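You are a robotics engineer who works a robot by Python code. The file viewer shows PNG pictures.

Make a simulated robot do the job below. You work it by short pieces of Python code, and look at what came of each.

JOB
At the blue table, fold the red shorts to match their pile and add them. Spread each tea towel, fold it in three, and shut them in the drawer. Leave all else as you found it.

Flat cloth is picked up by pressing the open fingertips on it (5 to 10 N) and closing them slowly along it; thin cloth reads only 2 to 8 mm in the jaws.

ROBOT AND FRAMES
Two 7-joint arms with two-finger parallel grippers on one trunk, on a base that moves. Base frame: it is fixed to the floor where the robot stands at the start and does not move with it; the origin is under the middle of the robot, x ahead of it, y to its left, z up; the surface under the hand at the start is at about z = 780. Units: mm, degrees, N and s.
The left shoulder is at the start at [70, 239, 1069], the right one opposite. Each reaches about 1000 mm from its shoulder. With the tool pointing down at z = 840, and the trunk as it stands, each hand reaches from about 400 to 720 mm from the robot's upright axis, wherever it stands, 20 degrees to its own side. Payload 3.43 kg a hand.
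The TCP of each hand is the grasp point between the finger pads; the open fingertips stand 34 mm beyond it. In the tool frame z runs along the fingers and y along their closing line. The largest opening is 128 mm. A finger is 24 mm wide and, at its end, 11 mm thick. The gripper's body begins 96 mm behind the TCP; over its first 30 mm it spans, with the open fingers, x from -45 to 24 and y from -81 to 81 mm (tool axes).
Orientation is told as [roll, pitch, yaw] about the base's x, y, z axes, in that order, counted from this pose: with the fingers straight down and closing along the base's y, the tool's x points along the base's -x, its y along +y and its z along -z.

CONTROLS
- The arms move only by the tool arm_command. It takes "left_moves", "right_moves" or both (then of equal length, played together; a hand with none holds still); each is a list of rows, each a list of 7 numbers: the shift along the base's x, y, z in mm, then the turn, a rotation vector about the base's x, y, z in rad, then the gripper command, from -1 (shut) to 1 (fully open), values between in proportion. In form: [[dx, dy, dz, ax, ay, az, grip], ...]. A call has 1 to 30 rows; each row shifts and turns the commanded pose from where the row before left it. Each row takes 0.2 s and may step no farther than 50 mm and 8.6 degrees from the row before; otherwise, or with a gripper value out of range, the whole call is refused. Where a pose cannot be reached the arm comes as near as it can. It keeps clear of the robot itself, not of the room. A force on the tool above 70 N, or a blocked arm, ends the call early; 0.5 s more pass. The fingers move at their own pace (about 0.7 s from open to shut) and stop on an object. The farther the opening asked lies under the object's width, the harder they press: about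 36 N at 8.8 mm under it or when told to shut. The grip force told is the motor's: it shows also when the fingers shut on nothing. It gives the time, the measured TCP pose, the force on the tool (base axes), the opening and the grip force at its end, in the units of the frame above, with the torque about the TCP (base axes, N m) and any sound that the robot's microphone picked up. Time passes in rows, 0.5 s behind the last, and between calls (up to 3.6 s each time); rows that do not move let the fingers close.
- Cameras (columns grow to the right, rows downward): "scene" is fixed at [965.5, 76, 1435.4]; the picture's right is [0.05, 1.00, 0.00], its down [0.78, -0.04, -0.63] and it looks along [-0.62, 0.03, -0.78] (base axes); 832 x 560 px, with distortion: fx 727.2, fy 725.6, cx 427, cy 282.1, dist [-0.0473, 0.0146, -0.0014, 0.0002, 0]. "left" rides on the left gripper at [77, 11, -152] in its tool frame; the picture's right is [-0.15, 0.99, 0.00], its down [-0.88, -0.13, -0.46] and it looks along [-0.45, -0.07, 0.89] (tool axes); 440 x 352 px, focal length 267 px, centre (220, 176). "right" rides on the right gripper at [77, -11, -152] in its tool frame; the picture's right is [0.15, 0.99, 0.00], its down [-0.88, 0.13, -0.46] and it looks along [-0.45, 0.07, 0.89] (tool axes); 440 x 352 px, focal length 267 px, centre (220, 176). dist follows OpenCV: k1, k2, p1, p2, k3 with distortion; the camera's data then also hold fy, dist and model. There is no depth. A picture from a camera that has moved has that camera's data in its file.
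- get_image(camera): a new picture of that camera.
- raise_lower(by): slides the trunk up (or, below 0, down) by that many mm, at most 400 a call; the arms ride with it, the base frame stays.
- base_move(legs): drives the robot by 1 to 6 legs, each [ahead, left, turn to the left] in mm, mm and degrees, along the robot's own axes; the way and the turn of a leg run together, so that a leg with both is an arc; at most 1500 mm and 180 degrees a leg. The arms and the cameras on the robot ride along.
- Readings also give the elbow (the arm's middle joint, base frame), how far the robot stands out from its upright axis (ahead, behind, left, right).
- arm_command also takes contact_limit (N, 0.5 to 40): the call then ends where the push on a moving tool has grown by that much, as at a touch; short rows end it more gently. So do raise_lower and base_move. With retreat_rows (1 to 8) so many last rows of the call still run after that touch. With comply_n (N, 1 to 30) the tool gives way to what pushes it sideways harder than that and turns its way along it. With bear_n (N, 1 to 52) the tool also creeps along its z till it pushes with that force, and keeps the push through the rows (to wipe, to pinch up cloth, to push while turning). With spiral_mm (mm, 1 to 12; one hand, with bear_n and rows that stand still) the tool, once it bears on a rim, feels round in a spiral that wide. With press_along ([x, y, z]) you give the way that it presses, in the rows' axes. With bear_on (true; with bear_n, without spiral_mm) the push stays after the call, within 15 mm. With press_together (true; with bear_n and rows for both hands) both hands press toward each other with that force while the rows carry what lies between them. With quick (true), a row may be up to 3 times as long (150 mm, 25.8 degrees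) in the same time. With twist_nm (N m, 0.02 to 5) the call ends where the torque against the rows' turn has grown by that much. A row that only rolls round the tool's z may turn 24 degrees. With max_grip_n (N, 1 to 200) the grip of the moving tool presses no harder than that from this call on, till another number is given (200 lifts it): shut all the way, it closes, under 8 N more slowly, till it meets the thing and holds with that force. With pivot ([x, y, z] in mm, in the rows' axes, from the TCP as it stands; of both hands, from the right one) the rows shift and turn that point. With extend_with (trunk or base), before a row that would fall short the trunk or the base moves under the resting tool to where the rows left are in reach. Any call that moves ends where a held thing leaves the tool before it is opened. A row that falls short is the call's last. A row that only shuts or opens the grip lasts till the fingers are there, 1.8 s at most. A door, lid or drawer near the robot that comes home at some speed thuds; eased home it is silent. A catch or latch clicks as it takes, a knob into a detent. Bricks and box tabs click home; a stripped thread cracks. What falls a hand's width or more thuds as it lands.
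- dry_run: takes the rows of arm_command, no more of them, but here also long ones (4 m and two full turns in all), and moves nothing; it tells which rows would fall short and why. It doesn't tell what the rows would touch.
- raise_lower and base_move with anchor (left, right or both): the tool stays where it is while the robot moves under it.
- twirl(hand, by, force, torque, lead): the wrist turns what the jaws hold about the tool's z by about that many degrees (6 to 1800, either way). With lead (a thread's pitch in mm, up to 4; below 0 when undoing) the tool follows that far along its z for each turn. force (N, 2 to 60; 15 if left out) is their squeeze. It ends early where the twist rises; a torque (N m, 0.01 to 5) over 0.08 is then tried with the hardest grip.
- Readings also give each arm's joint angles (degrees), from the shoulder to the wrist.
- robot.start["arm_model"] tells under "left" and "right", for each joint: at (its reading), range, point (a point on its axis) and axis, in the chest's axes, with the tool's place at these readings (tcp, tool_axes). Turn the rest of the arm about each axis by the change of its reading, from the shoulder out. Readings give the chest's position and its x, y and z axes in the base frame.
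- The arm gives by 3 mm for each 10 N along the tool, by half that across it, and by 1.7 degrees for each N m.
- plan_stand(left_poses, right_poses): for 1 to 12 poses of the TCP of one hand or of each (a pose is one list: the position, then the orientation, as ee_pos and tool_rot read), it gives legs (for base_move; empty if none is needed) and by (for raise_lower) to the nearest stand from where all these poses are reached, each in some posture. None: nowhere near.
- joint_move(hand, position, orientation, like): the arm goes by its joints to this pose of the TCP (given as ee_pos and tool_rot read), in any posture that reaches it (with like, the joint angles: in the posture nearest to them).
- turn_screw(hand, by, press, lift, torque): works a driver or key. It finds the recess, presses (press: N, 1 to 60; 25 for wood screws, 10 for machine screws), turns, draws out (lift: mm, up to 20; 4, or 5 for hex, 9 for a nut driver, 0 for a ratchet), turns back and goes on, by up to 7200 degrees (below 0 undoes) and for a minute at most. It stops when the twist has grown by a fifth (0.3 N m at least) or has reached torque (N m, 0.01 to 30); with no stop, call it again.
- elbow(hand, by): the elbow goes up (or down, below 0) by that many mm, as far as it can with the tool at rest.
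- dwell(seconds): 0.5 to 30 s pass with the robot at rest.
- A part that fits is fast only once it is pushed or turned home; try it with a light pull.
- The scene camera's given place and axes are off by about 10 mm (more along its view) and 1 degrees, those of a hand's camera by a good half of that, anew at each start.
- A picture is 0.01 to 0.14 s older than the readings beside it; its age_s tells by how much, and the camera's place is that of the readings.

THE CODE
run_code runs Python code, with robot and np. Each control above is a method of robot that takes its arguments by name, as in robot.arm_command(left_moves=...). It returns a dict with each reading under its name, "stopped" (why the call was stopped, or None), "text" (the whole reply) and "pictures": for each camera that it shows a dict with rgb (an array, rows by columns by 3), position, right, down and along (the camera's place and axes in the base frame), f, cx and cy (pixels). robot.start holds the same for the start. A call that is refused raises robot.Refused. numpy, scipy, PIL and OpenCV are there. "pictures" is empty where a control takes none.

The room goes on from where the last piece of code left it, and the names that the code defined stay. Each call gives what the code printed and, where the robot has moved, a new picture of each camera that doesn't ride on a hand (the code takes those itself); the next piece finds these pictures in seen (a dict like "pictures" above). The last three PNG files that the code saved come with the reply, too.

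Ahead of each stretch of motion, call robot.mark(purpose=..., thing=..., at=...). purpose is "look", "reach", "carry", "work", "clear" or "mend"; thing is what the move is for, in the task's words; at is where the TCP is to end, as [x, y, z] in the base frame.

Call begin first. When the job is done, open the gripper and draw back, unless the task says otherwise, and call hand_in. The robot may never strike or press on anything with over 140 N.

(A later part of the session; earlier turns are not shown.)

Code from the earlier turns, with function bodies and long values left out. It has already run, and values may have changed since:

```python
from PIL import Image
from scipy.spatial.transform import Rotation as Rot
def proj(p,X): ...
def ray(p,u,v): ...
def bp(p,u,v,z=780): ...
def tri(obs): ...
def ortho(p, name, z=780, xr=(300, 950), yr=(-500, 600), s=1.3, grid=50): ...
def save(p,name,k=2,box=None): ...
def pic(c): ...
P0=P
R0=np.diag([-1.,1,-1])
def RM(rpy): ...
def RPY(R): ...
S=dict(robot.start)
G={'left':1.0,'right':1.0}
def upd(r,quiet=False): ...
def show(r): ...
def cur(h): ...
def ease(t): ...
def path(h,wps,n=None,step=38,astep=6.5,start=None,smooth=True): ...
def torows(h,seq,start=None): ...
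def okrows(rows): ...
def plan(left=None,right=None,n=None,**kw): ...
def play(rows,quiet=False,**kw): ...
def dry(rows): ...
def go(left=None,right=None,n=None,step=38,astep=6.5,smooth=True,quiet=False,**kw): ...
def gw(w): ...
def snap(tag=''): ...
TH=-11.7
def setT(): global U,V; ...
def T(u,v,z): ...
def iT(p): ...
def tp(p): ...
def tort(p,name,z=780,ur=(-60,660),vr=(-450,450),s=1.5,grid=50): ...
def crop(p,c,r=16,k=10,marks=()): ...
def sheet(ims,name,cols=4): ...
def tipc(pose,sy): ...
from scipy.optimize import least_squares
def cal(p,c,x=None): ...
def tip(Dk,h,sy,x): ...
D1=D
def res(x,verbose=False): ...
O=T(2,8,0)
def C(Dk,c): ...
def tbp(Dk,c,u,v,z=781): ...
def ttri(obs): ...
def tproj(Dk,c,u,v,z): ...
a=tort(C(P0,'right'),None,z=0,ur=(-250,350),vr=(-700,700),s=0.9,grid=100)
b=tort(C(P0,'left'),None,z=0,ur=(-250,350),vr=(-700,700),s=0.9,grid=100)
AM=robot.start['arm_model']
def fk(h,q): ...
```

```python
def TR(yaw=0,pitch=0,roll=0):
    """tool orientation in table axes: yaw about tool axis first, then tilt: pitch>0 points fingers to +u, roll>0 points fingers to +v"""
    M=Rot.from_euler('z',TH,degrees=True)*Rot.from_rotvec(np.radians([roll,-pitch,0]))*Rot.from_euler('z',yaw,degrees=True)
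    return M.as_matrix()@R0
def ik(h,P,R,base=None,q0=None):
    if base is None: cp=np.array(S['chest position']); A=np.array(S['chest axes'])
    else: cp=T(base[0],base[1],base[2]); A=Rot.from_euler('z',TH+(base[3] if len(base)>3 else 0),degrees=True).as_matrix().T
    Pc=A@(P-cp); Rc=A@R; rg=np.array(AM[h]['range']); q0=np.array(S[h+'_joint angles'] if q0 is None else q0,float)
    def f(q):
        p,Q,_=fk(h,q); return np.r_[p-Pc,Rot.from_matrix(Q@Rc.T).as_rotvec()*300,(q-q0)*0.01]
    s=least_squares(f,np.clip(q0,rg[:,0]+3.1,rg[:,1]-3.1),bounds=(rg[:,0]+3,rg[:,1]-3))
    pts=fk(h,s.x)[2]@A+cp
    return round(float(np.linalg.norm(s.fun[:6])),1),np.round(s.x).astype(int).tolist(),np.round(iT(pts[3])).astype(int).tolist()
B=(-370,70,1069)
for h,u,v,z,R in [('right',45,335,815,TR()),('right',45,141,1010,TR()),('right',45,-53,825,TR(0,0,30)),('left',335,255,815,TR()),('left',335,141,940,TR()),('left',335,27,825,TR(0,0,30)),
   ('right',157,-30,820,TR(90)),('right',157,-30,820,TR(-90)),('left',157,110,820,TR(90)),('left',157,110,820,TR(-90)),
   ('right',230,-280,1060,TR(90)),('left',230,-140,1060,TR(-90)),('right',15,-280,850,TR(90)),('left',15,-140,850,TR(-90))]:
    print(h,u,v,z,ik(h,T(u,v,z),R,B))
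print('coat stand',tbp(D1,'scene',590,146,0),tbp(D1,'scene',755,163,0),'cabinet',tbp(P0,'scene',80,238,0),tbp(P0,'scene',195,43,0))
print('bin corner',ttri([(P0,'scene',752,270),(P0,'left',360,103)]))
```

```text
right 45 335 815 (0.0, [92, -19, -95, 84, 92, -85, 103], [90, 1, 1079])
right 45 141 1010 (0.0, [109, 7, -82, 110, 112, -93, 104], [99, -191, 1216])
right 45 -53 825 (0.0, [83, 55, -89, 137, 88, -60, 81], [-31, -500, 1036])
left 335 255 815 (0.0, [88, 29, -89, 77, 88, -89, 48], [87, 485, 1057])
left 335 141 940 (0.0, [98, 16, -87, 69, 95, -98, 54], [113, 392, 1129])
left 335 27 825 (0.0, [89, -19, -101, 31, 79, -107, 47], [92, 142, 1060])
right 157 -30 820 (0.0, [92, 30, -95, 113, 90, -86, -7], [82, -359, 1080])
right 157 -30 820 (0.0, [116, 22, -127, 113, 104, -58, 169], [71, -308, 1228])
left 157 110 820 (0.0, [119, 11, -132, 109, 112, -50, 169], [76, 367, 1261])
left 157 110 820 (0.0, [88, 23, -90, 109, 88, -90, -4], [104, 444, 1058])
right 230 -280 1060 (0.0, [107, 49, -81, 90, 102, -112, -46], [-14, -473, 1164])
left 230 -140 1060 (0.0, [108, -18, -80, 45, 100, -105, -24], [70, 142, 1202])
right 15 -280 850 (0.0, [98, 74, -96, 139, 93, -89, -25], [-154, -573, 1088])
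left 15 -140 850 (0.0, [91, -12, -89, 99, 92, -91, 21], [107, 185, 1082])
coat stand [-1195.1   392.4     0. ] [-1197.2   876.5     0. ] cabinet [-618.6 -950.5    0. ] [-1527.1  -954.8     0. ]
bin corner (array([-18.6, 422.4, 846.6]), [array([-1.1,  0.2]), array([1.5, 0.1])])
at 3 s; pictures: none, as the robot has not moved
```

```python
def leg_to(u,v,head=0):
    x,y,a=S['robot x, y, heading']; tgt=T(u,v,0)[:2]; d=tgt-[x,y]; th=np.radians(TH+head-a); ca=np.radians(a)
    db=np.array([[np.cos(ca),np.sin(ca)],[-np.sin(ca),np.cos(ca)]])@d
    if abs(th)>1e-4:
        Vm=np.array([[np.sin(th),-(1-np.cos(th))],[1-np.cos(th),np.sin(th)]])/th; db=np.linalg.solve(Vm,db)
    return [float(db[0]),float(db[1]),float(np.degrees(th))]
def where():
    x,y,a=S['robot x, y, heading']; print('base',np.round(iT([x,y,0])[:2],1),round(a-TH,1),'chest z',S['chest position'][2],*[(h,np.round(iT(S[h+'_ee_pos']),1),'el',np.round(iT(S[h+'_elbow']))) for h in('left','right')])
robot.mark(purpose='reach',thing='red shorts',at=list(T(335,255,815)))
lg=leg_to(-345,100); print(lg)
upd(robot.base_move(legs=[lg])); where()
D2=snap('after drive'); save(D2['left'],'l.png',2.5); save(D2['right'],'r.png',2.5)
if not S['stopped']:
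    upd(robot.raise_lower(by=130,anchor='both')); where()
```

```text
[96.9672974862135, 218.1974739893646, -11.899999999999999]
t 5.0 stopped: None
left [ 813.7  501.4 1099.9] [ -0.2 -12.  -16.6] F [-0.1  0.4 -0.6] w 128.1 gf 0.1 q [ 113.   57.  -81.   89.   97. -107.   29.] el [539.0, 713.0, 1173.0]
right [ 691.6   66.7 1079.7] [ -0.1 -17.9 -23.9] F [0.6 0.4 0.7] w 128.1 gf 0.1 q [115.  17. -85.  98.  97. -99.  93.] el [490.0, -212.0, 1247.0]
base [-349.2  106.3] 0.1 chest z 1068.6 ('left', array([ 276.2,  533.6, 1099.9]), 'el', array([ -36.,  685., 1173.])) ('right', array([ 244.7,   83.1, 1079.7]), 'el', array([ 104., -231., 1247.]))
t 7.4 stopped: None
left [ 813.2  500.8 1099.3] [ -0.1 -12.1 -16.7] F [ 0.2  0.3 -0.9] w 128.1 gf 0.1 q [102.  63. -85.  99.  91. -94.  32.] el [525.0, 741.0, 1245.0]
right [ 690.9   66.  1079.2] [  0. -18. -24.] F [0.6 0.6 0. ] w 128.1 gf 0.1 q [105.  18. -92. 107.  87. -92. 100.] el [510.0, -226.0, 1305.0]
base [-349.3  106.2] 0.1 chest z 1196.2 ('left', array([ 275.8,  532.9, 1099.3]), 'el', array([ -55.,  710., 1245.])) ('right', array([ 244.2,   82.3, 1079.2]), 'el', array([ 126., -240., 1305.]))
at 7 s; pictures: scene, l.png, r.png
```

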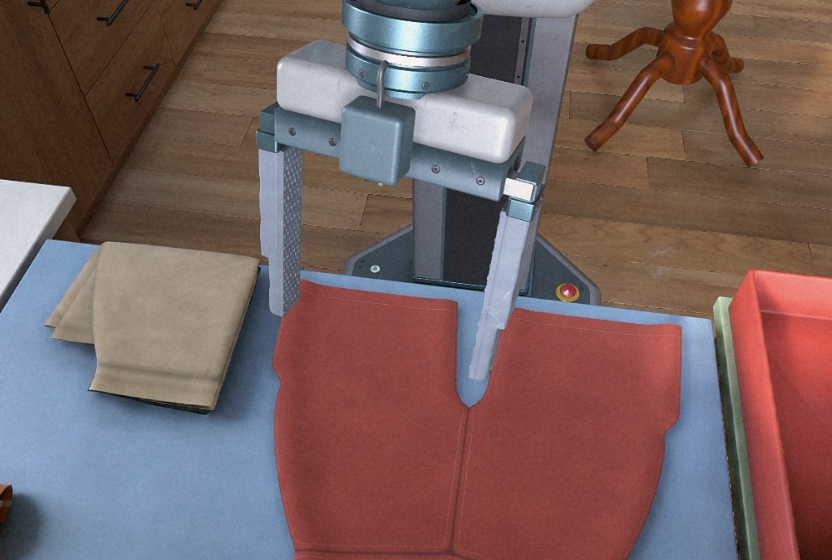

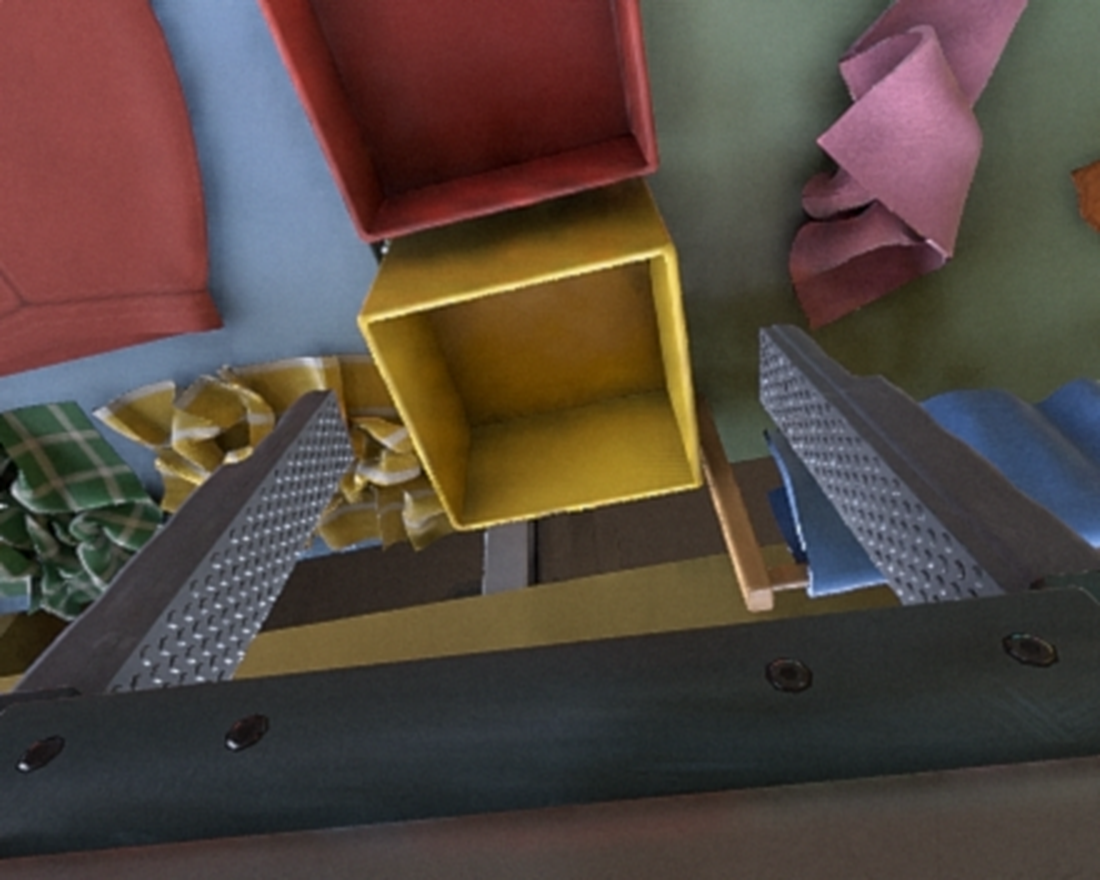

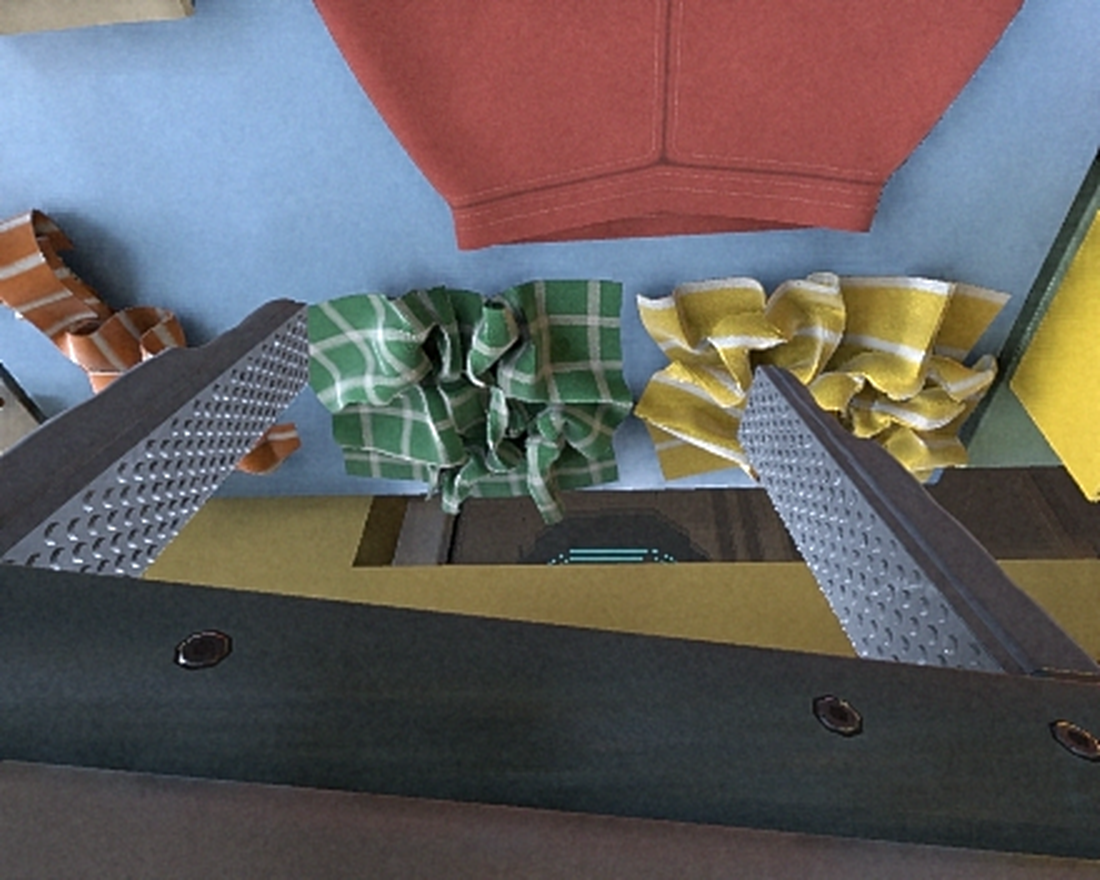

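```python
where()
print('yellow box',ttri([(D1,'left',216,202),(D2,'left',144,128)]),ttri([(D1,'left',316,198),(D2,'left',270,99)]))
print('red bin far',ttri([(D1,'left',217,173),(D2,'left',146,96)]))
print('seam',tbp(D2,'right',265,65,782),'wR',tbp(D2,'right',183.5,99.5,782),'wL',tbp(D2,'right',348,92.5,782),tbp(D2,'left',88.5,131,782))
print('yellow band corner',ttri([(D1,'right',154,238),(D2,'right',141,226)]))
tort(C(D2,'right'),'a.png',z=782,ur=(200,660),s=1.7)
```

```text
base [-349.3  106.2] 0.1 chest z 1196.2 ('left', array([ 275.8,  532.9, 1099.3]), 'el', array([ -55.,  710., 1245.])) ('right', array([ 244.2,   82.3, 1079.2]), 'el', array([ 126., -240., 1305.]))
yellow box (array([324.7, 417.8, 893.1]), [array([-0.1,  0.1]), array([ 0.1, -0.1])]) (array([326.4, 597.8, 890.7]), [array([ 0., -0.]), array([-0.,  0.])])
red bin far (array([298.4, 421.7, 842.6]), [array([ 0., -0.]), array([-0. ,  0.1])])
seam [304.5 140.6 782. ] wR [355.5   3.5 782. ] wL [357.9 277.6 782. ] [356.  269.2 782. ]
yellow band corner (array([ 611.9, -125.8,  862.6]), [array([-0.1,  0.1]), array([ 0.1, -0.1])])
at 7 s; pictures: a.png
```

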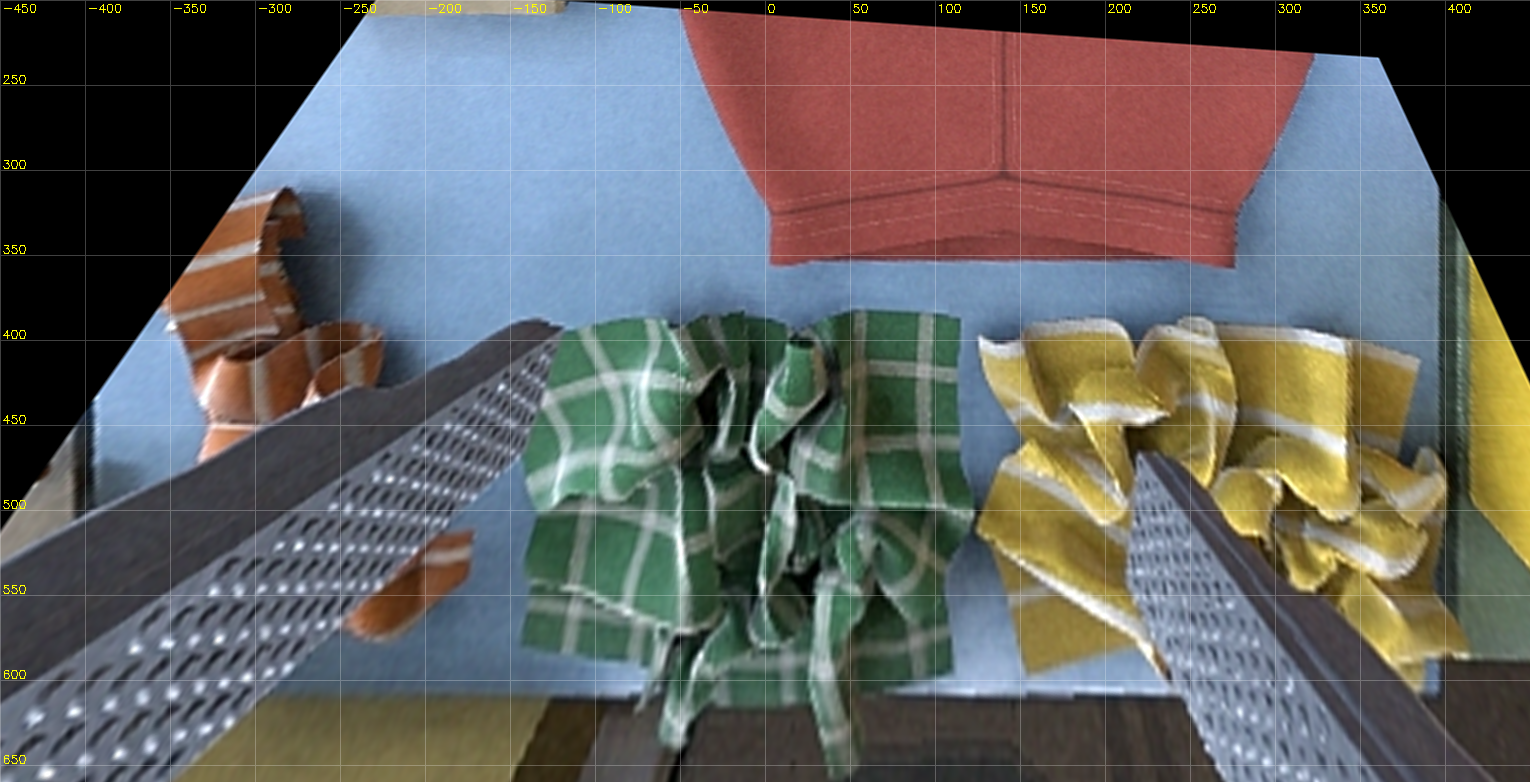

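```python
ZT=779.0
robot.mark(purpose='reach',thing='red shorts',at=list(T(46,324,816)))
rows=plan(left=[(T(75,345,935),TR(),gw(50)),(T(46,324,838),TR(),gw(44))],right=[(T(325,222,935),TR(),gw(50)),(T(339,240,838),TR(),gw(44))])
r=dry(rows)
if 'every row' in r['text']:
    play(rows); where()
    D=snap('hover1'); save(D['left'],'l.png',2.5); save(D['right'],'r.png',2.5)
```

```text
12 rows: every row is in reach
t 11.0 stopped: None
left [544.8 342.2 839.6] [  0.    0.  -11.7] F [-0.2  0.2  0. ] w 45.0 gf 0.0 q [ 77.  51. -99. 139.  69. -84.  90.] el [579.0, 674.0, 1126.0]
right [815.4 200.8 838. ] [  0.    0.  -11.8] F [ 0.7 -0.1  0.9] w 43.0 gf 0.0 q [ 82. -10. -97.  48.  88. -80.  59.] el [562.0, -22.0, 1136.0]
  > left joints allow a turn about the tool's z of: [270.0, -90.0]
  > right joints allow a turn about the tool's z of: [110.0, -230.0]
base [-349.3  106.2] 0.1 chest z 1198.9 ('left', array([ 45.1, 323.1, 839.6]), 'el', array([  11.,  655., 1126.])) ('right', array([338.8, 239.5, 838. ]), 'el', array([ 136.,  -30., 1136.]))
at 11 s; pictures: scene, l.png, r.png
```

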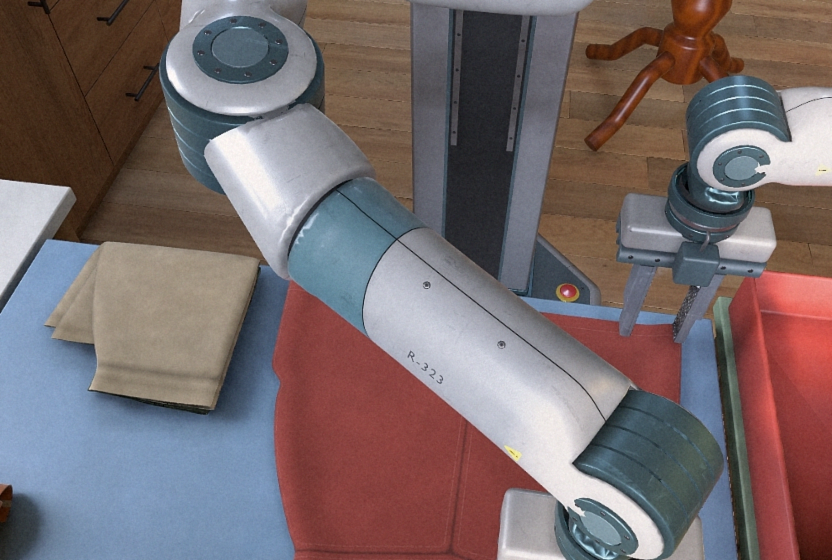

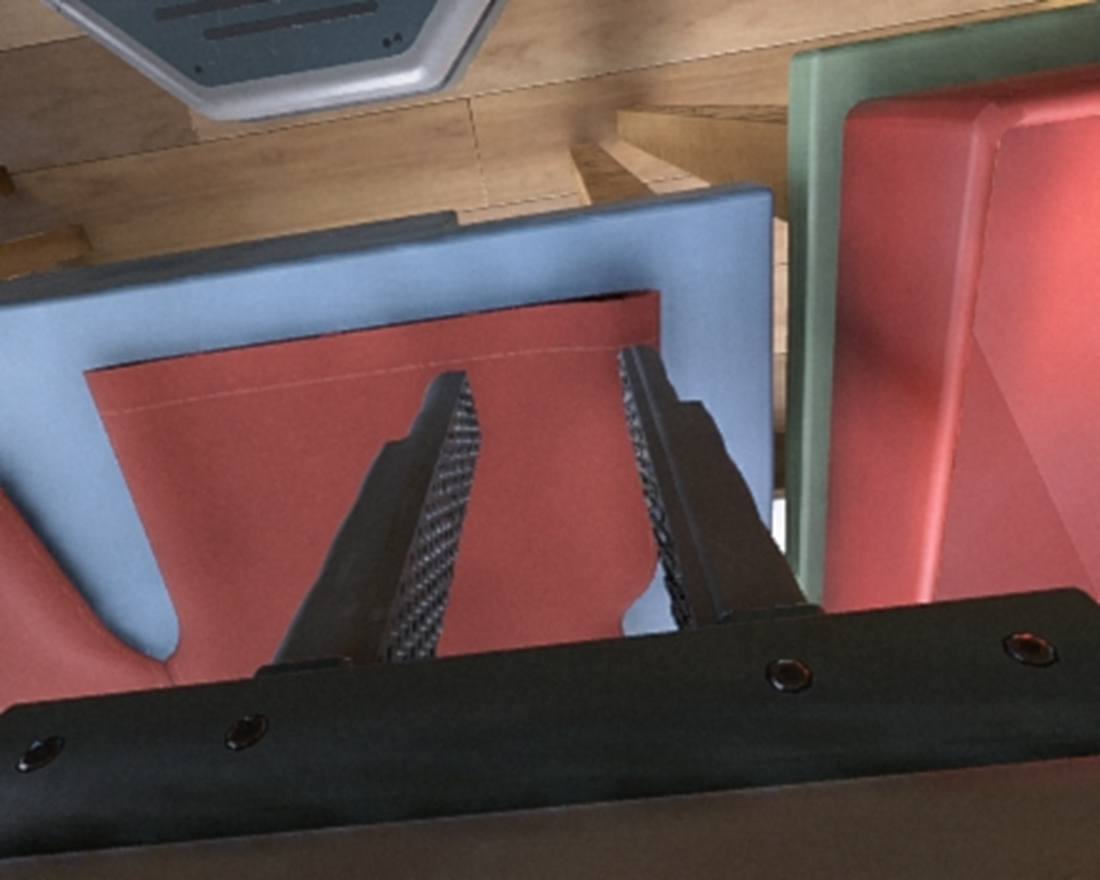

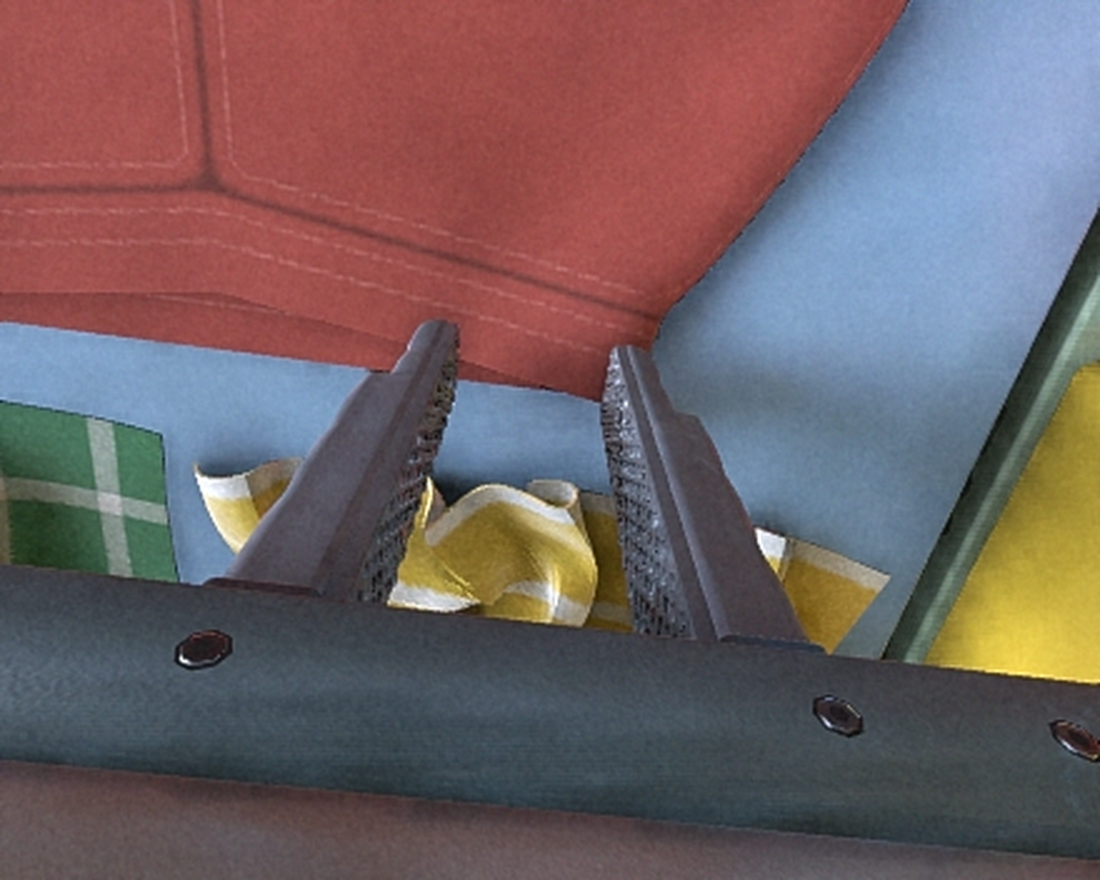

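```python
print(tbp(D,'left',263.6,116.4,787),tbp(D,'right',264.8,126,784),tbp(D,'right',83,73,782))
rows=plan(left=[(T(46,324,820),TR(),gw(44))],right=[(T(338,239,820),TR(),gw(44))],n=3)
play(rows,quiet=True)
still=lambda h,n,g=None:[[0,0,0,0,0,0,G[h] if g is None else g]]*n
r=play({'left':still('left',4),'right':still('right',4)},bear_n=7); where()
print(r['text'])
```

```text
[ 23.4 362.1 787. ] [321.6 278.  784. ] [302.1 140.7 782. ]
t 13.6 stopped: None
left [546.5 342.9 816.5] [ -0.3   0.  -11.7] F [0.2 0.2 8.5] w 43.9 gf 0.1 q [  74.   51. -100.  137.   66.  -82.   89.] el [576.0, 675.0, 1112.0]
right [814.  200.7 818.1] [  0.1   0.  -11.8] F [-0.4  1.4  4.6] w 43.0 gf 0.0 q [ 80. -10. -98.  47.  86. -79.  58.] el [559.0, -18.0, 1123.0]
  > left joints allow a turn about the tool's z of: [270.0, -90.0]
  > right joints allow a turn about the tool's z of: [110.0, -230.0]
base [-349.3  106.2] 0.1 chest z 1199.0 ('left', array([ 46.7, 324.2, 816.5]), 'el', array([   8.,  655., 1112.])) ('right', array([337.4, 239.2, 818.1]), 'el', array([ 132.,  -27., 1123.]))
clock: 13.6
left_ee_pos: [546.5, 342.9, 816.5]
left_tool_rot: [-0.3, 0.0, -11.7]
left_force: [0.2, 0.2, 8.5]
left_mean force: [0.04, 0.1, 4.24]
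left_moment: [-0.09, -0.01, 0.02]
left_gripper_width: 43.9
left_gripper_force: 0.1
left_joint angles: [74.0, 50.9, -100.4, 137.3, 66.0, -82.2, 89.0]
left_elbow: [576.0, 675.0, 1112.0]
right_ee_pos: [814.0, 200.7, 818.1]
right_tool_rot: [0.1, 0.0, -11.8]
right_force: [-0.4, 1.4, 4.6]
right_mean force: [0.07, 0.85, 2.43]
right_moment: [-0.14, 0.04, 0.0]
right_gripper_width: 43.0
right_gripper_force: 0.0
right_joint angles: [79.9, -10.5, -97.6, 47.0, 86.5, -78.8, 58.5]
right_elbow: [559.0, -18.0, 1123.0]
left joints allow a turn about the tool's z of: [270.0, -90.0]
right joints allow a turn about the tool's z of: [110.0, -230.0]
trunk travel left (down, up): [-679.0, 261.0]
robot x, y, heading: [114.6, 209.8, -11.6]
stands out: [740.0, 300.0, 630.0, 310.0]
chest position: [122.4, 207.8, 1199.0]
chest axes: [[0.9787, -0.2052, -0.0033], [0.2052, 0.9787, -0.0015], [0.0036, 0.0008, 1.0]]
at 14 s; pictures: scene
```

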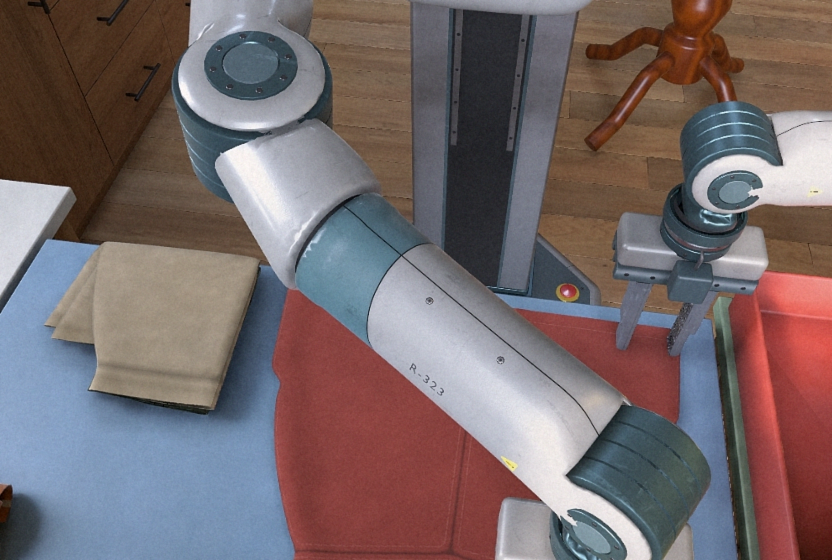

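```python
def pinch_rows(w0,shift=np.zeros(3),dw=5.0,pre=2,post=3):
    n=max(2,int(round((w0-13)/dw))); ws=list(np.linspace(w0,13,n+1)[1:]); rows=[[0,0,0,0,0,0,gw(w0)]]*pre; prev=w0
    tot=w0-5
    for w in ws+[5]:
        d=np.asarray(shift)*(prev-w)/tot; prev=w; rows.append([*map(float,d),0,0,0,gw(w) if w>5 else -1])
    return rows+[[0,0,0,0,0,0,-1]]*post
robot.mark(purpose='work',thing='red shorts',at=list(T(46,306,817)))
r=play({'left':pinch_rows(44,-18*V),'right':pinch_rows(44,-18*V)},bear_n=7); where()
D=snap('pinch1'); save(D['left'],'l.png',2.5); save(D['right'],'r.png',2.5)
```

```text
t 16.3 stopped: None
left [542.4 325.7 816.9] [ -0.2  -0.3 -11.5] F [0.8 1.5 7. ] w 6.1 gf 12.8 q [  74.   48. -100.  137.   66.  -84.   92.] el [587.0, 656.0, 1106.0]
right [809.9 184.8 819.3] [  0.3   0.3 -11.4] F [0.3 2.5 7. ] w 4.9 gf 36.2 q [ 80.  -8. -97.  51.  86. -79.  59.] el [560.0, -39.0, 1123.0]
  > left joints allow a turn about the tool's z of: [280.0, -90.0]
  > right joints allow a turn about the tool's z of: [110.0, -230.0]
base [-349.3  106.2] 0.1 chest z 1198.9 ('left', array([ 46.1, 306.5, 816.9]), 'el', array([  23.,  639., 1106.])) ('right', array([336.6, 222.8, 819.3]), 'el', array([ 137.,  -47., 1123.]))
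at 16 s; pictures: scene, l.png, r.png
```

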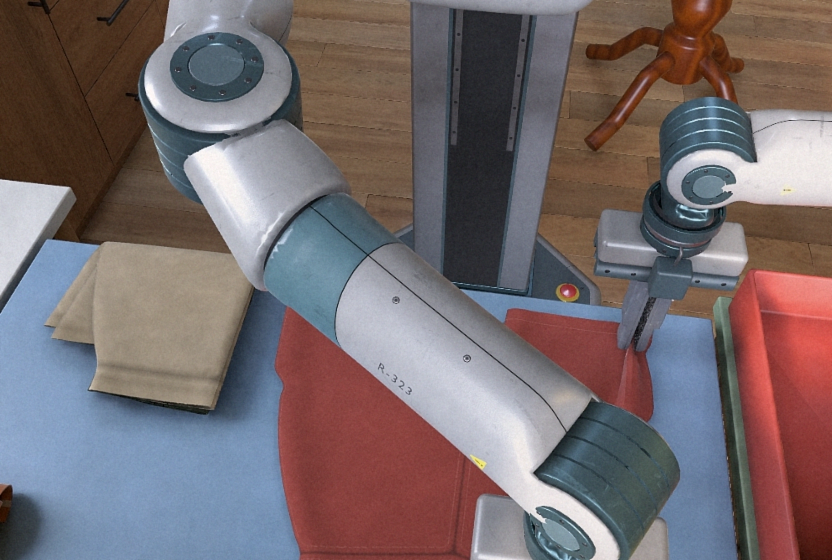

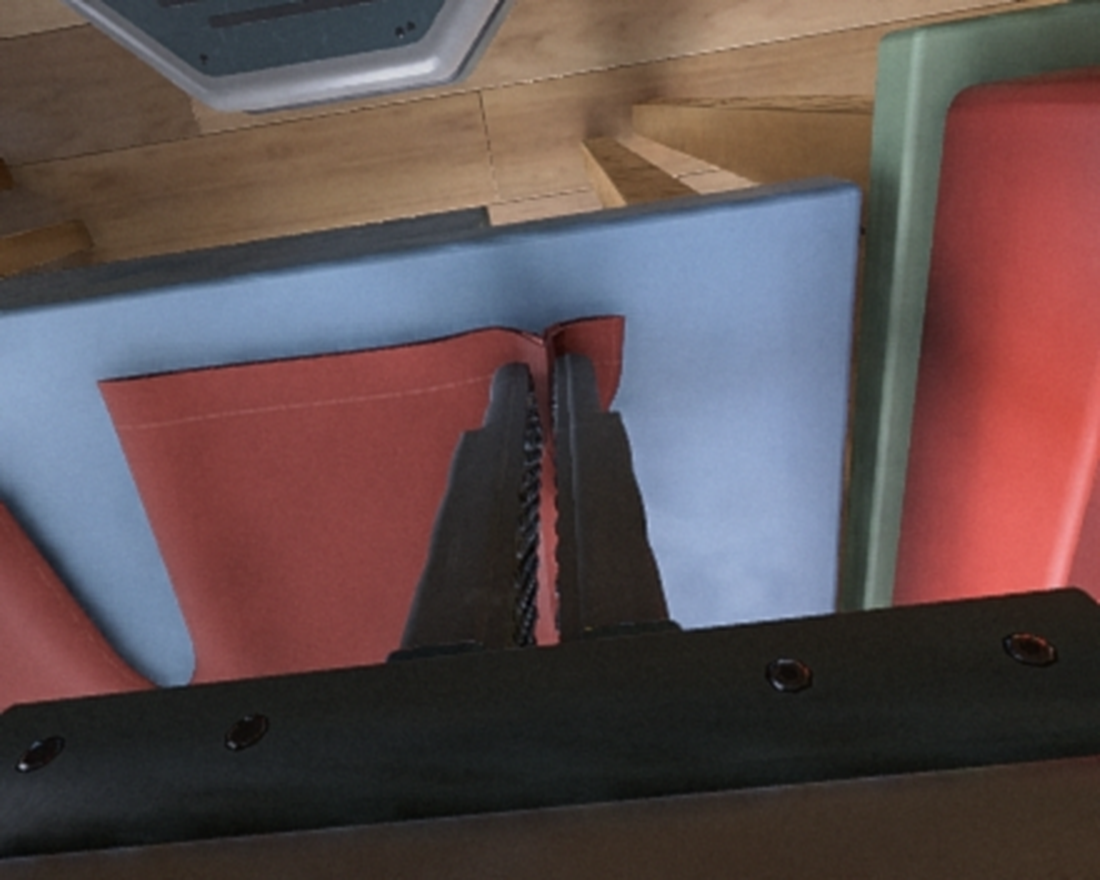

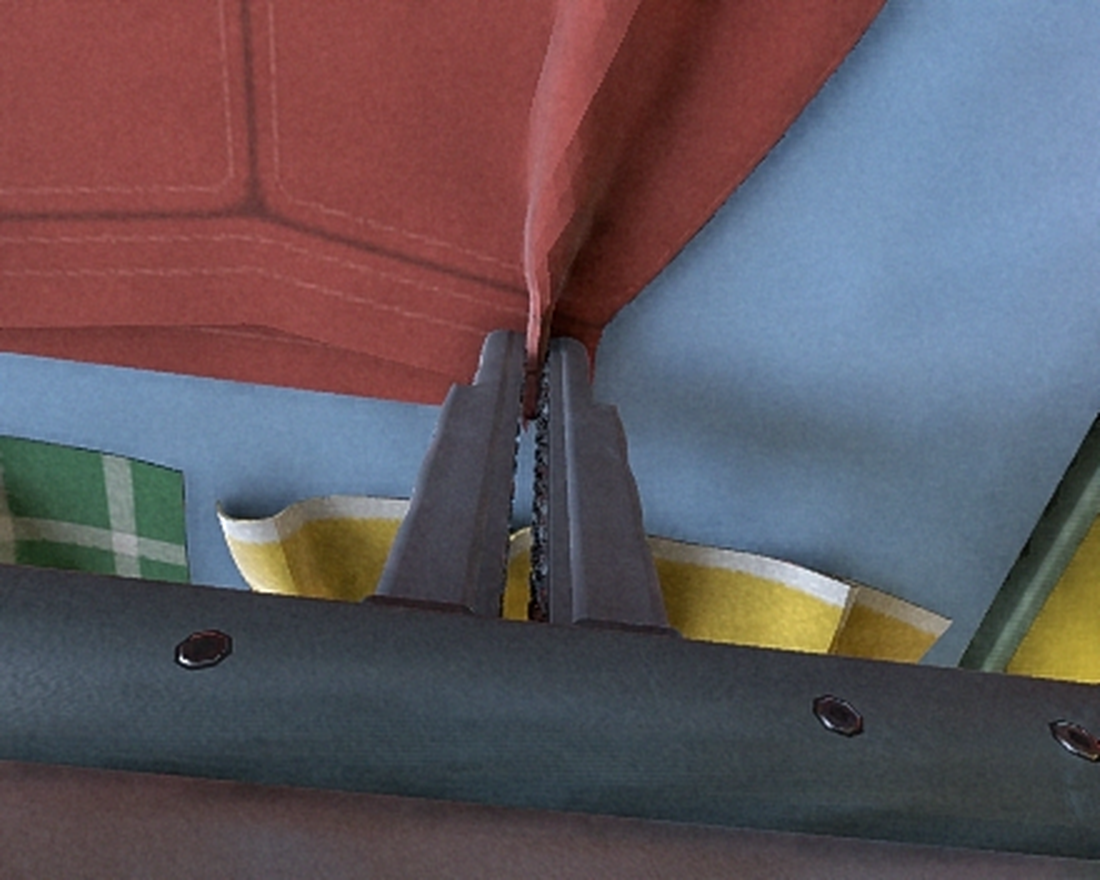

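```python
def tcp_of(tipT,R): return T(*tipT)-R[:,2]*34
def tipnow(h): p,R=cur(h); return iT(p+R[:,2]*34)
def seq_rows(seqs):
    out={h:torows(h,s) for h,s in seqs.items()}
    assert all(okrows(v) for v in out.values()), 'rows too long'
    return out
def foldseq(h,end,hh,n,Rf,g=-1):
    a=tipnow(h); b=np.array(end,float); out=[]
    for i in range(1,n+1):
        s=ease(i/n); th=np.pi*s; w=0.65*(1-np.cos(th))/2+0.35*s
        t=a+(b-a)*w; t[2]=a[2]+(b[2]-a[2])*s+hh*np.sin(th)
        R=Rf(s); out.append((tcp_of(t,R),R,g))
    return out
sm=lambda x:(lambda y:y*y*(3-2*y))(np.clip(x,0,1))
Rf=lambda s:TR(0,0,22*sm((s-0.35)/0.6))
rows=seq_rows({'left':foldseq('left',(46,-16,794),122,20,Rf),'right':foldseq('right',(337,66,794),60,20,Rf)})
r=dry(rows)
if 'every row' in r['text']:
    robot.mark(purpose='work',thing='red shorts',at=list(tcp_of((46,-16,794),Rf(1))))
    play(rows); where()
    D=snap('fold1'); save(D['left'],'l.png',2.5); save(D['right'],'r.png',2.5)
```

```text
20 rows: every row is in reach
t 20.9 stopped: None
left [474.   -4.2 823.7] [ 22.    0.3 -11.8] F [3.4 0.4 2.6] w 4.5 gf 35.8 q [  82.  -15. -107.   92.   89.  -96.  110.] el [597.0, 204.0, 1134.0]
right [775.2  15.4 824.9] [ 22.    0.1 -12. ] F [-1.9  0.   3.5] w 4.9 gf 36.0 q [ 74.  25. -87.  79.  90. -66.  50.] el [485.0, -270.0, 1093.0]
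  > left joints allow a turn about the tool's z of: [280.0, -60.0]
  > right joints allow a turn about the tool's z of: [120.0, -220.0]
base [-349.3  106.2] 0.1 chest z 1201.1 ('left', array([ 46. , -30.4, 823.7]), 'el', array([ 124.,  198., 1134.])) ('right', array([337. ,  49.8, 824.9]), 'el', array([ 111., -288., 1093.]))
at 21 s; pictures: scene, l.png, r.png
```

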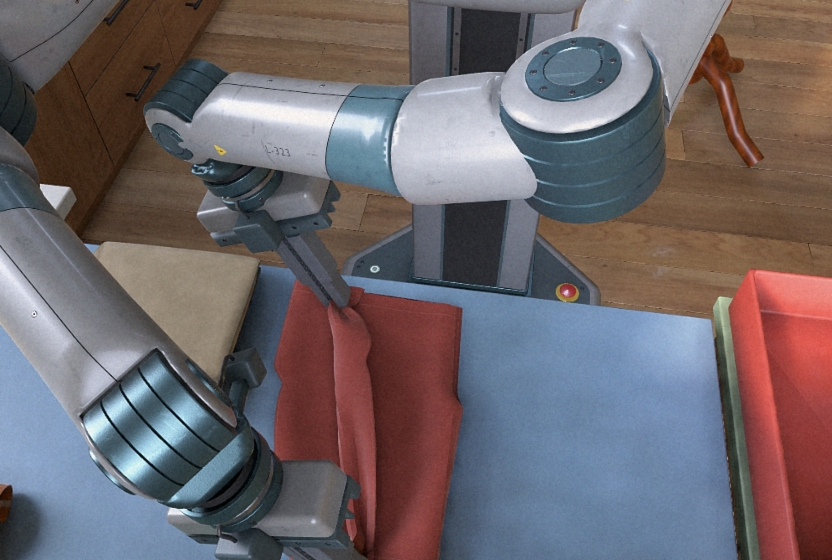

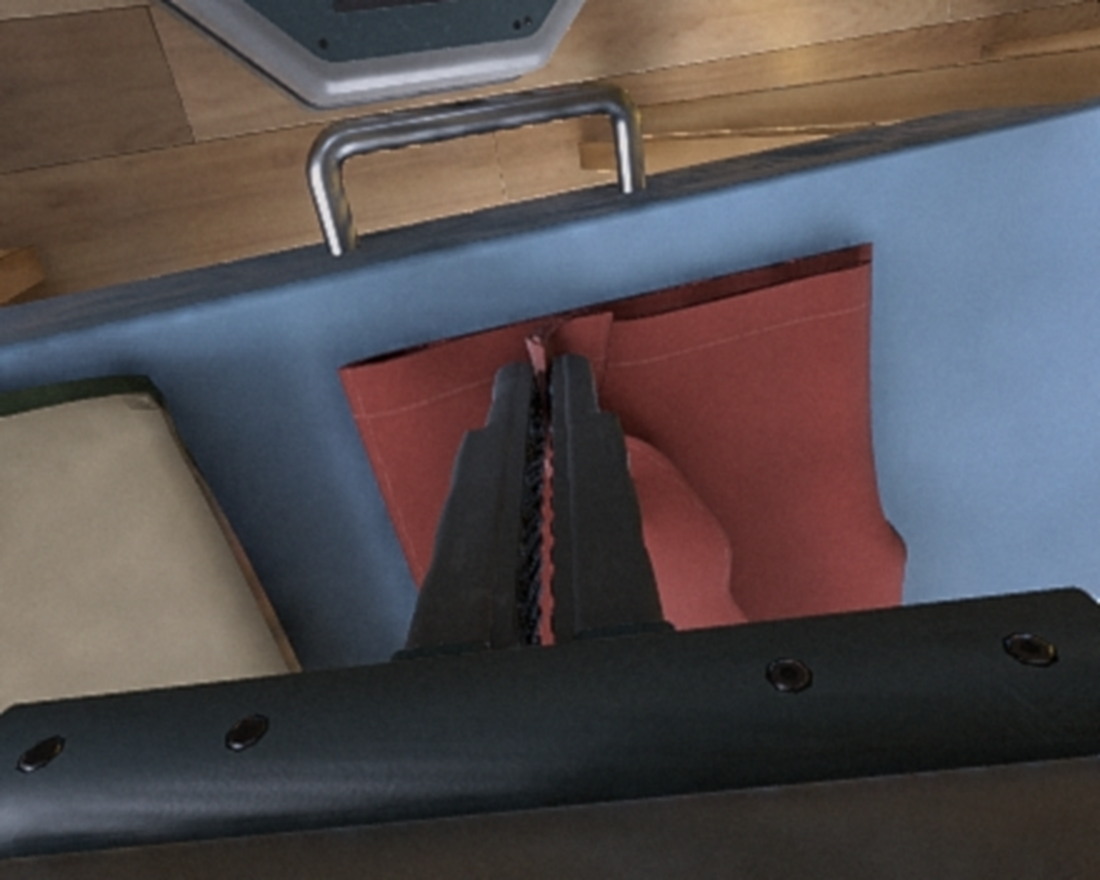

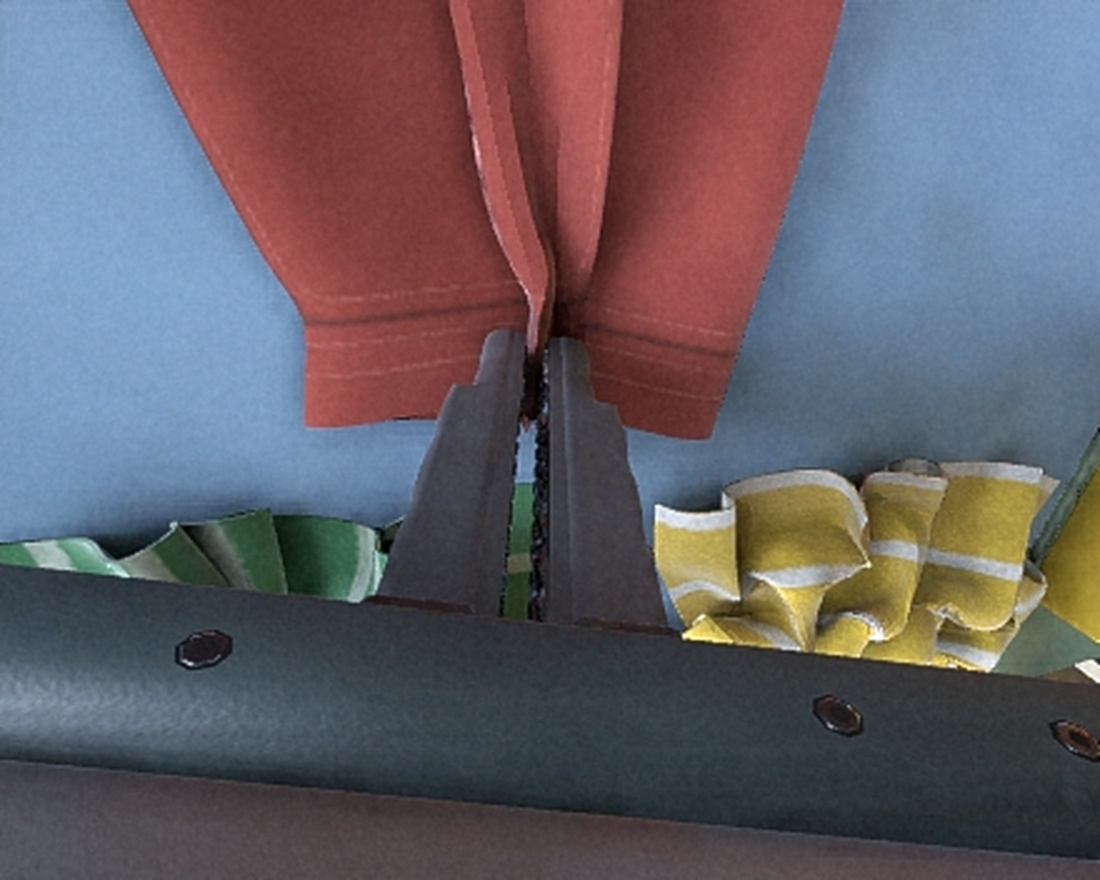

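```python
robot.mark(purpose='clear',thing='red shorts',at=list(T(46,-55,845)))
W={}
for h in('left','right'):
    t=tipnow(h); R=TR(0,0,8)
    W[h]=[(tcp_of(t+[0,-24,14],R),R,gw(50))]
go(**W,n=5); where()
D=snap('rel1'); save(D['left'],'l.png',2.5); save(D['right'],'r.png',2.5)
```

```text
t 23.4 stopped: None
left [471.4 -17.9 838.5] [  8.4   0.  -11.7] F [ 0.4 -0.2 -0.5] w 50.4 gf 0.1 q [  83.  -10. -103.  101.   83.  -88.  112.] el [619.0, 242.0, 1138.0]
right [772.8   1.9 838.8] [  7.8  -0.1 -11.7] F [0.3 0.6 0.2] w 49.8 gf 0.0 q [ 80.  21. -93.  79.  86. -75.  57.] el [509.0, -246.0, 1129.0]
  > left joints allow a turn about the tool's z of: [280.0, -60.0]
  > right joints allow a turn about the tool's z of: [110.0, -220.0]
base [-349.3  106.2] 0.1 chest z 1198.6 ('left', array([ 46.3, -44.4, 838.5]), 'el', array([ 138.,  240., 1138.])) ('right', array([337.4,  36.1, 838.8]), 'el', array([ 129., -260., 1129.]))
at 23 s; pictures: scene, l.png, r.png
```

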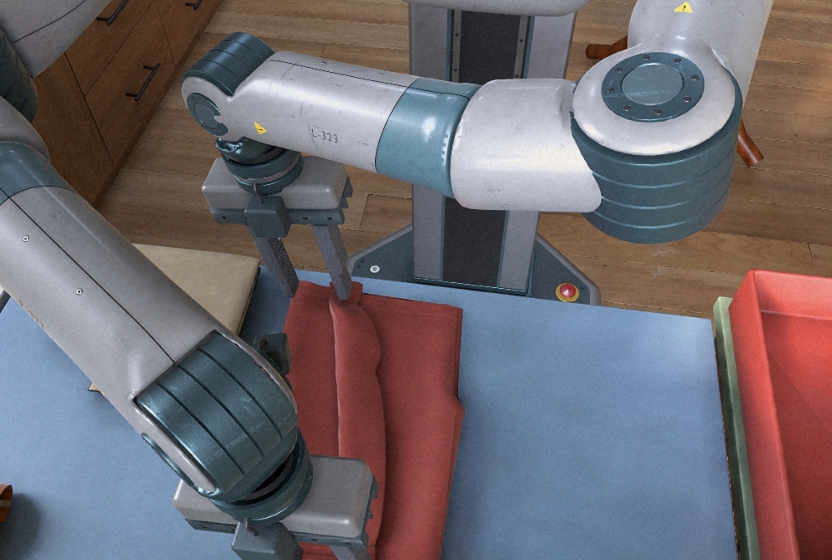

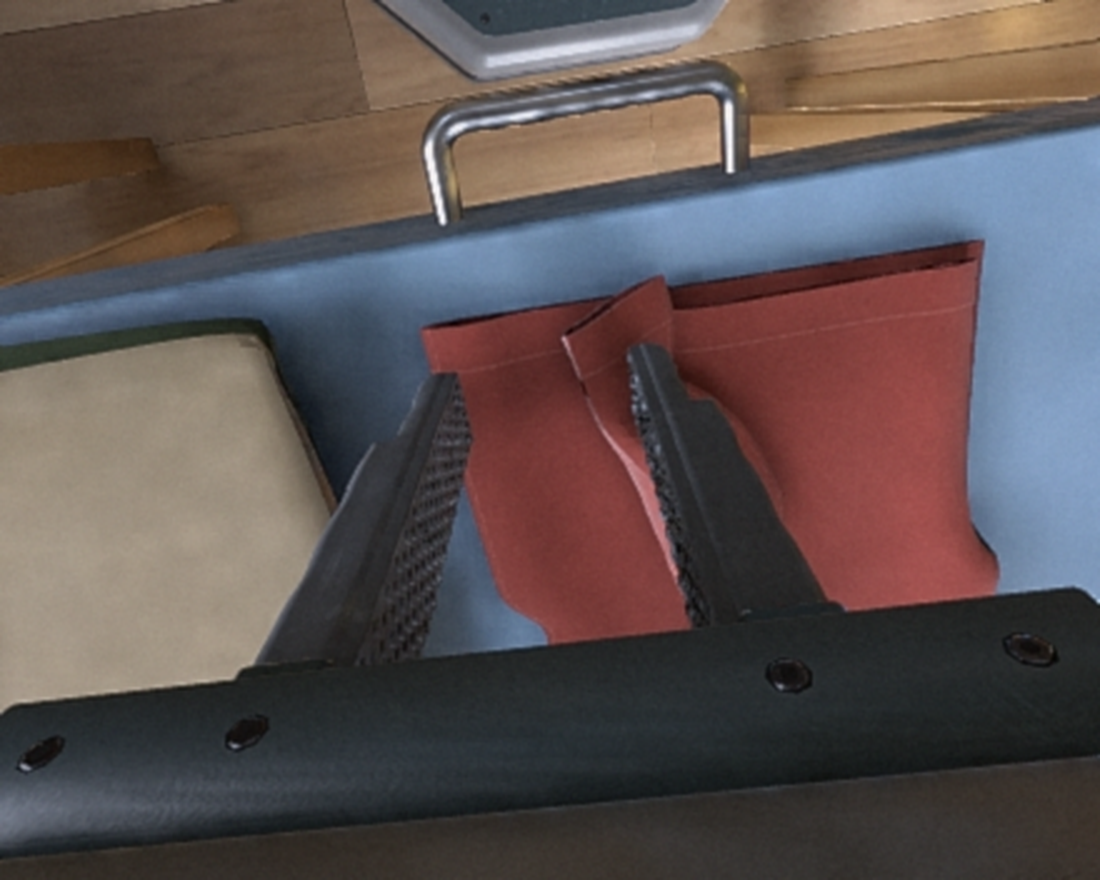

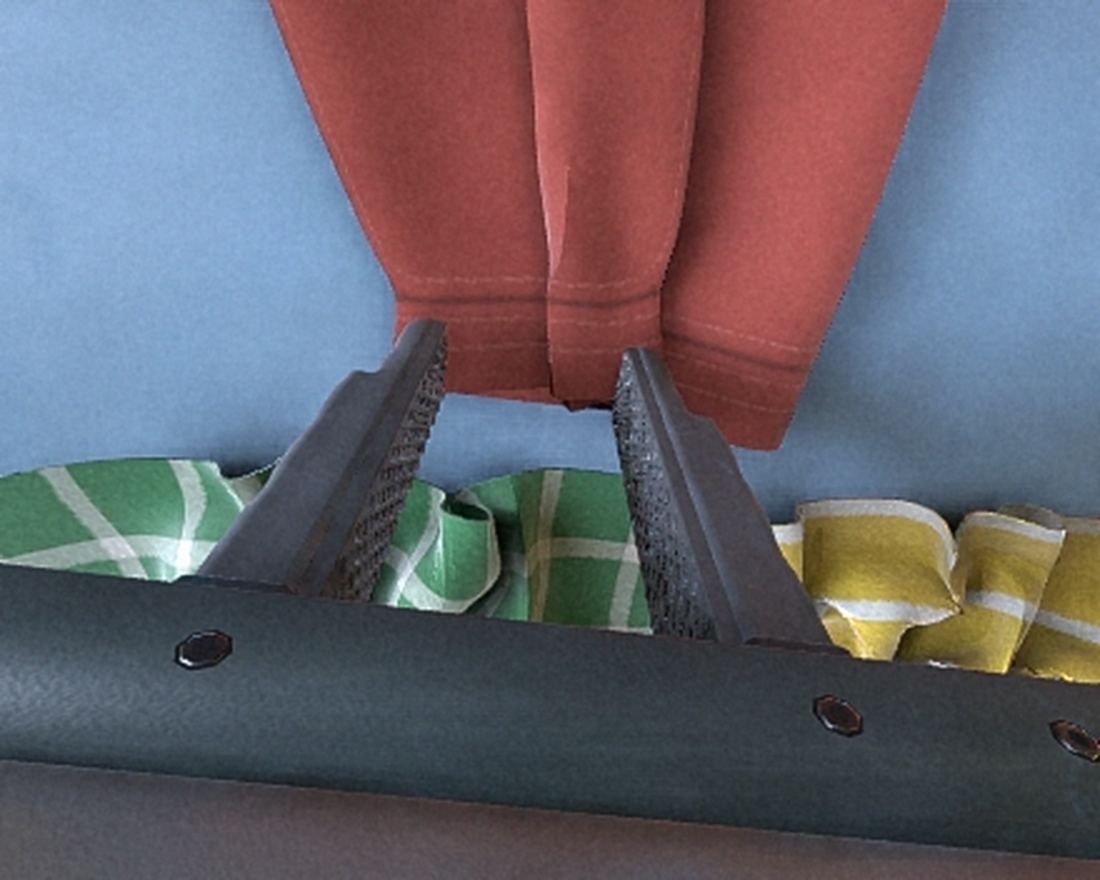

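```python
def multi(Dk,name,cams=('scene','left','right'),z=786,ur=(-20,400),vr=(-130,190),s=1.7,grid=50):
    Image.fromarray(np.hstack([tort(C(Dk,c),None,z=z,ur=ur,vr=vr,s=s,grid=grid) for c in cams])).save(name)
multi(D,'a.png',z=788)
save(D['scene'],'b.png',4,(260,260,480,560))
```

```text
at 23 s; pictures: a.png, b.png
```

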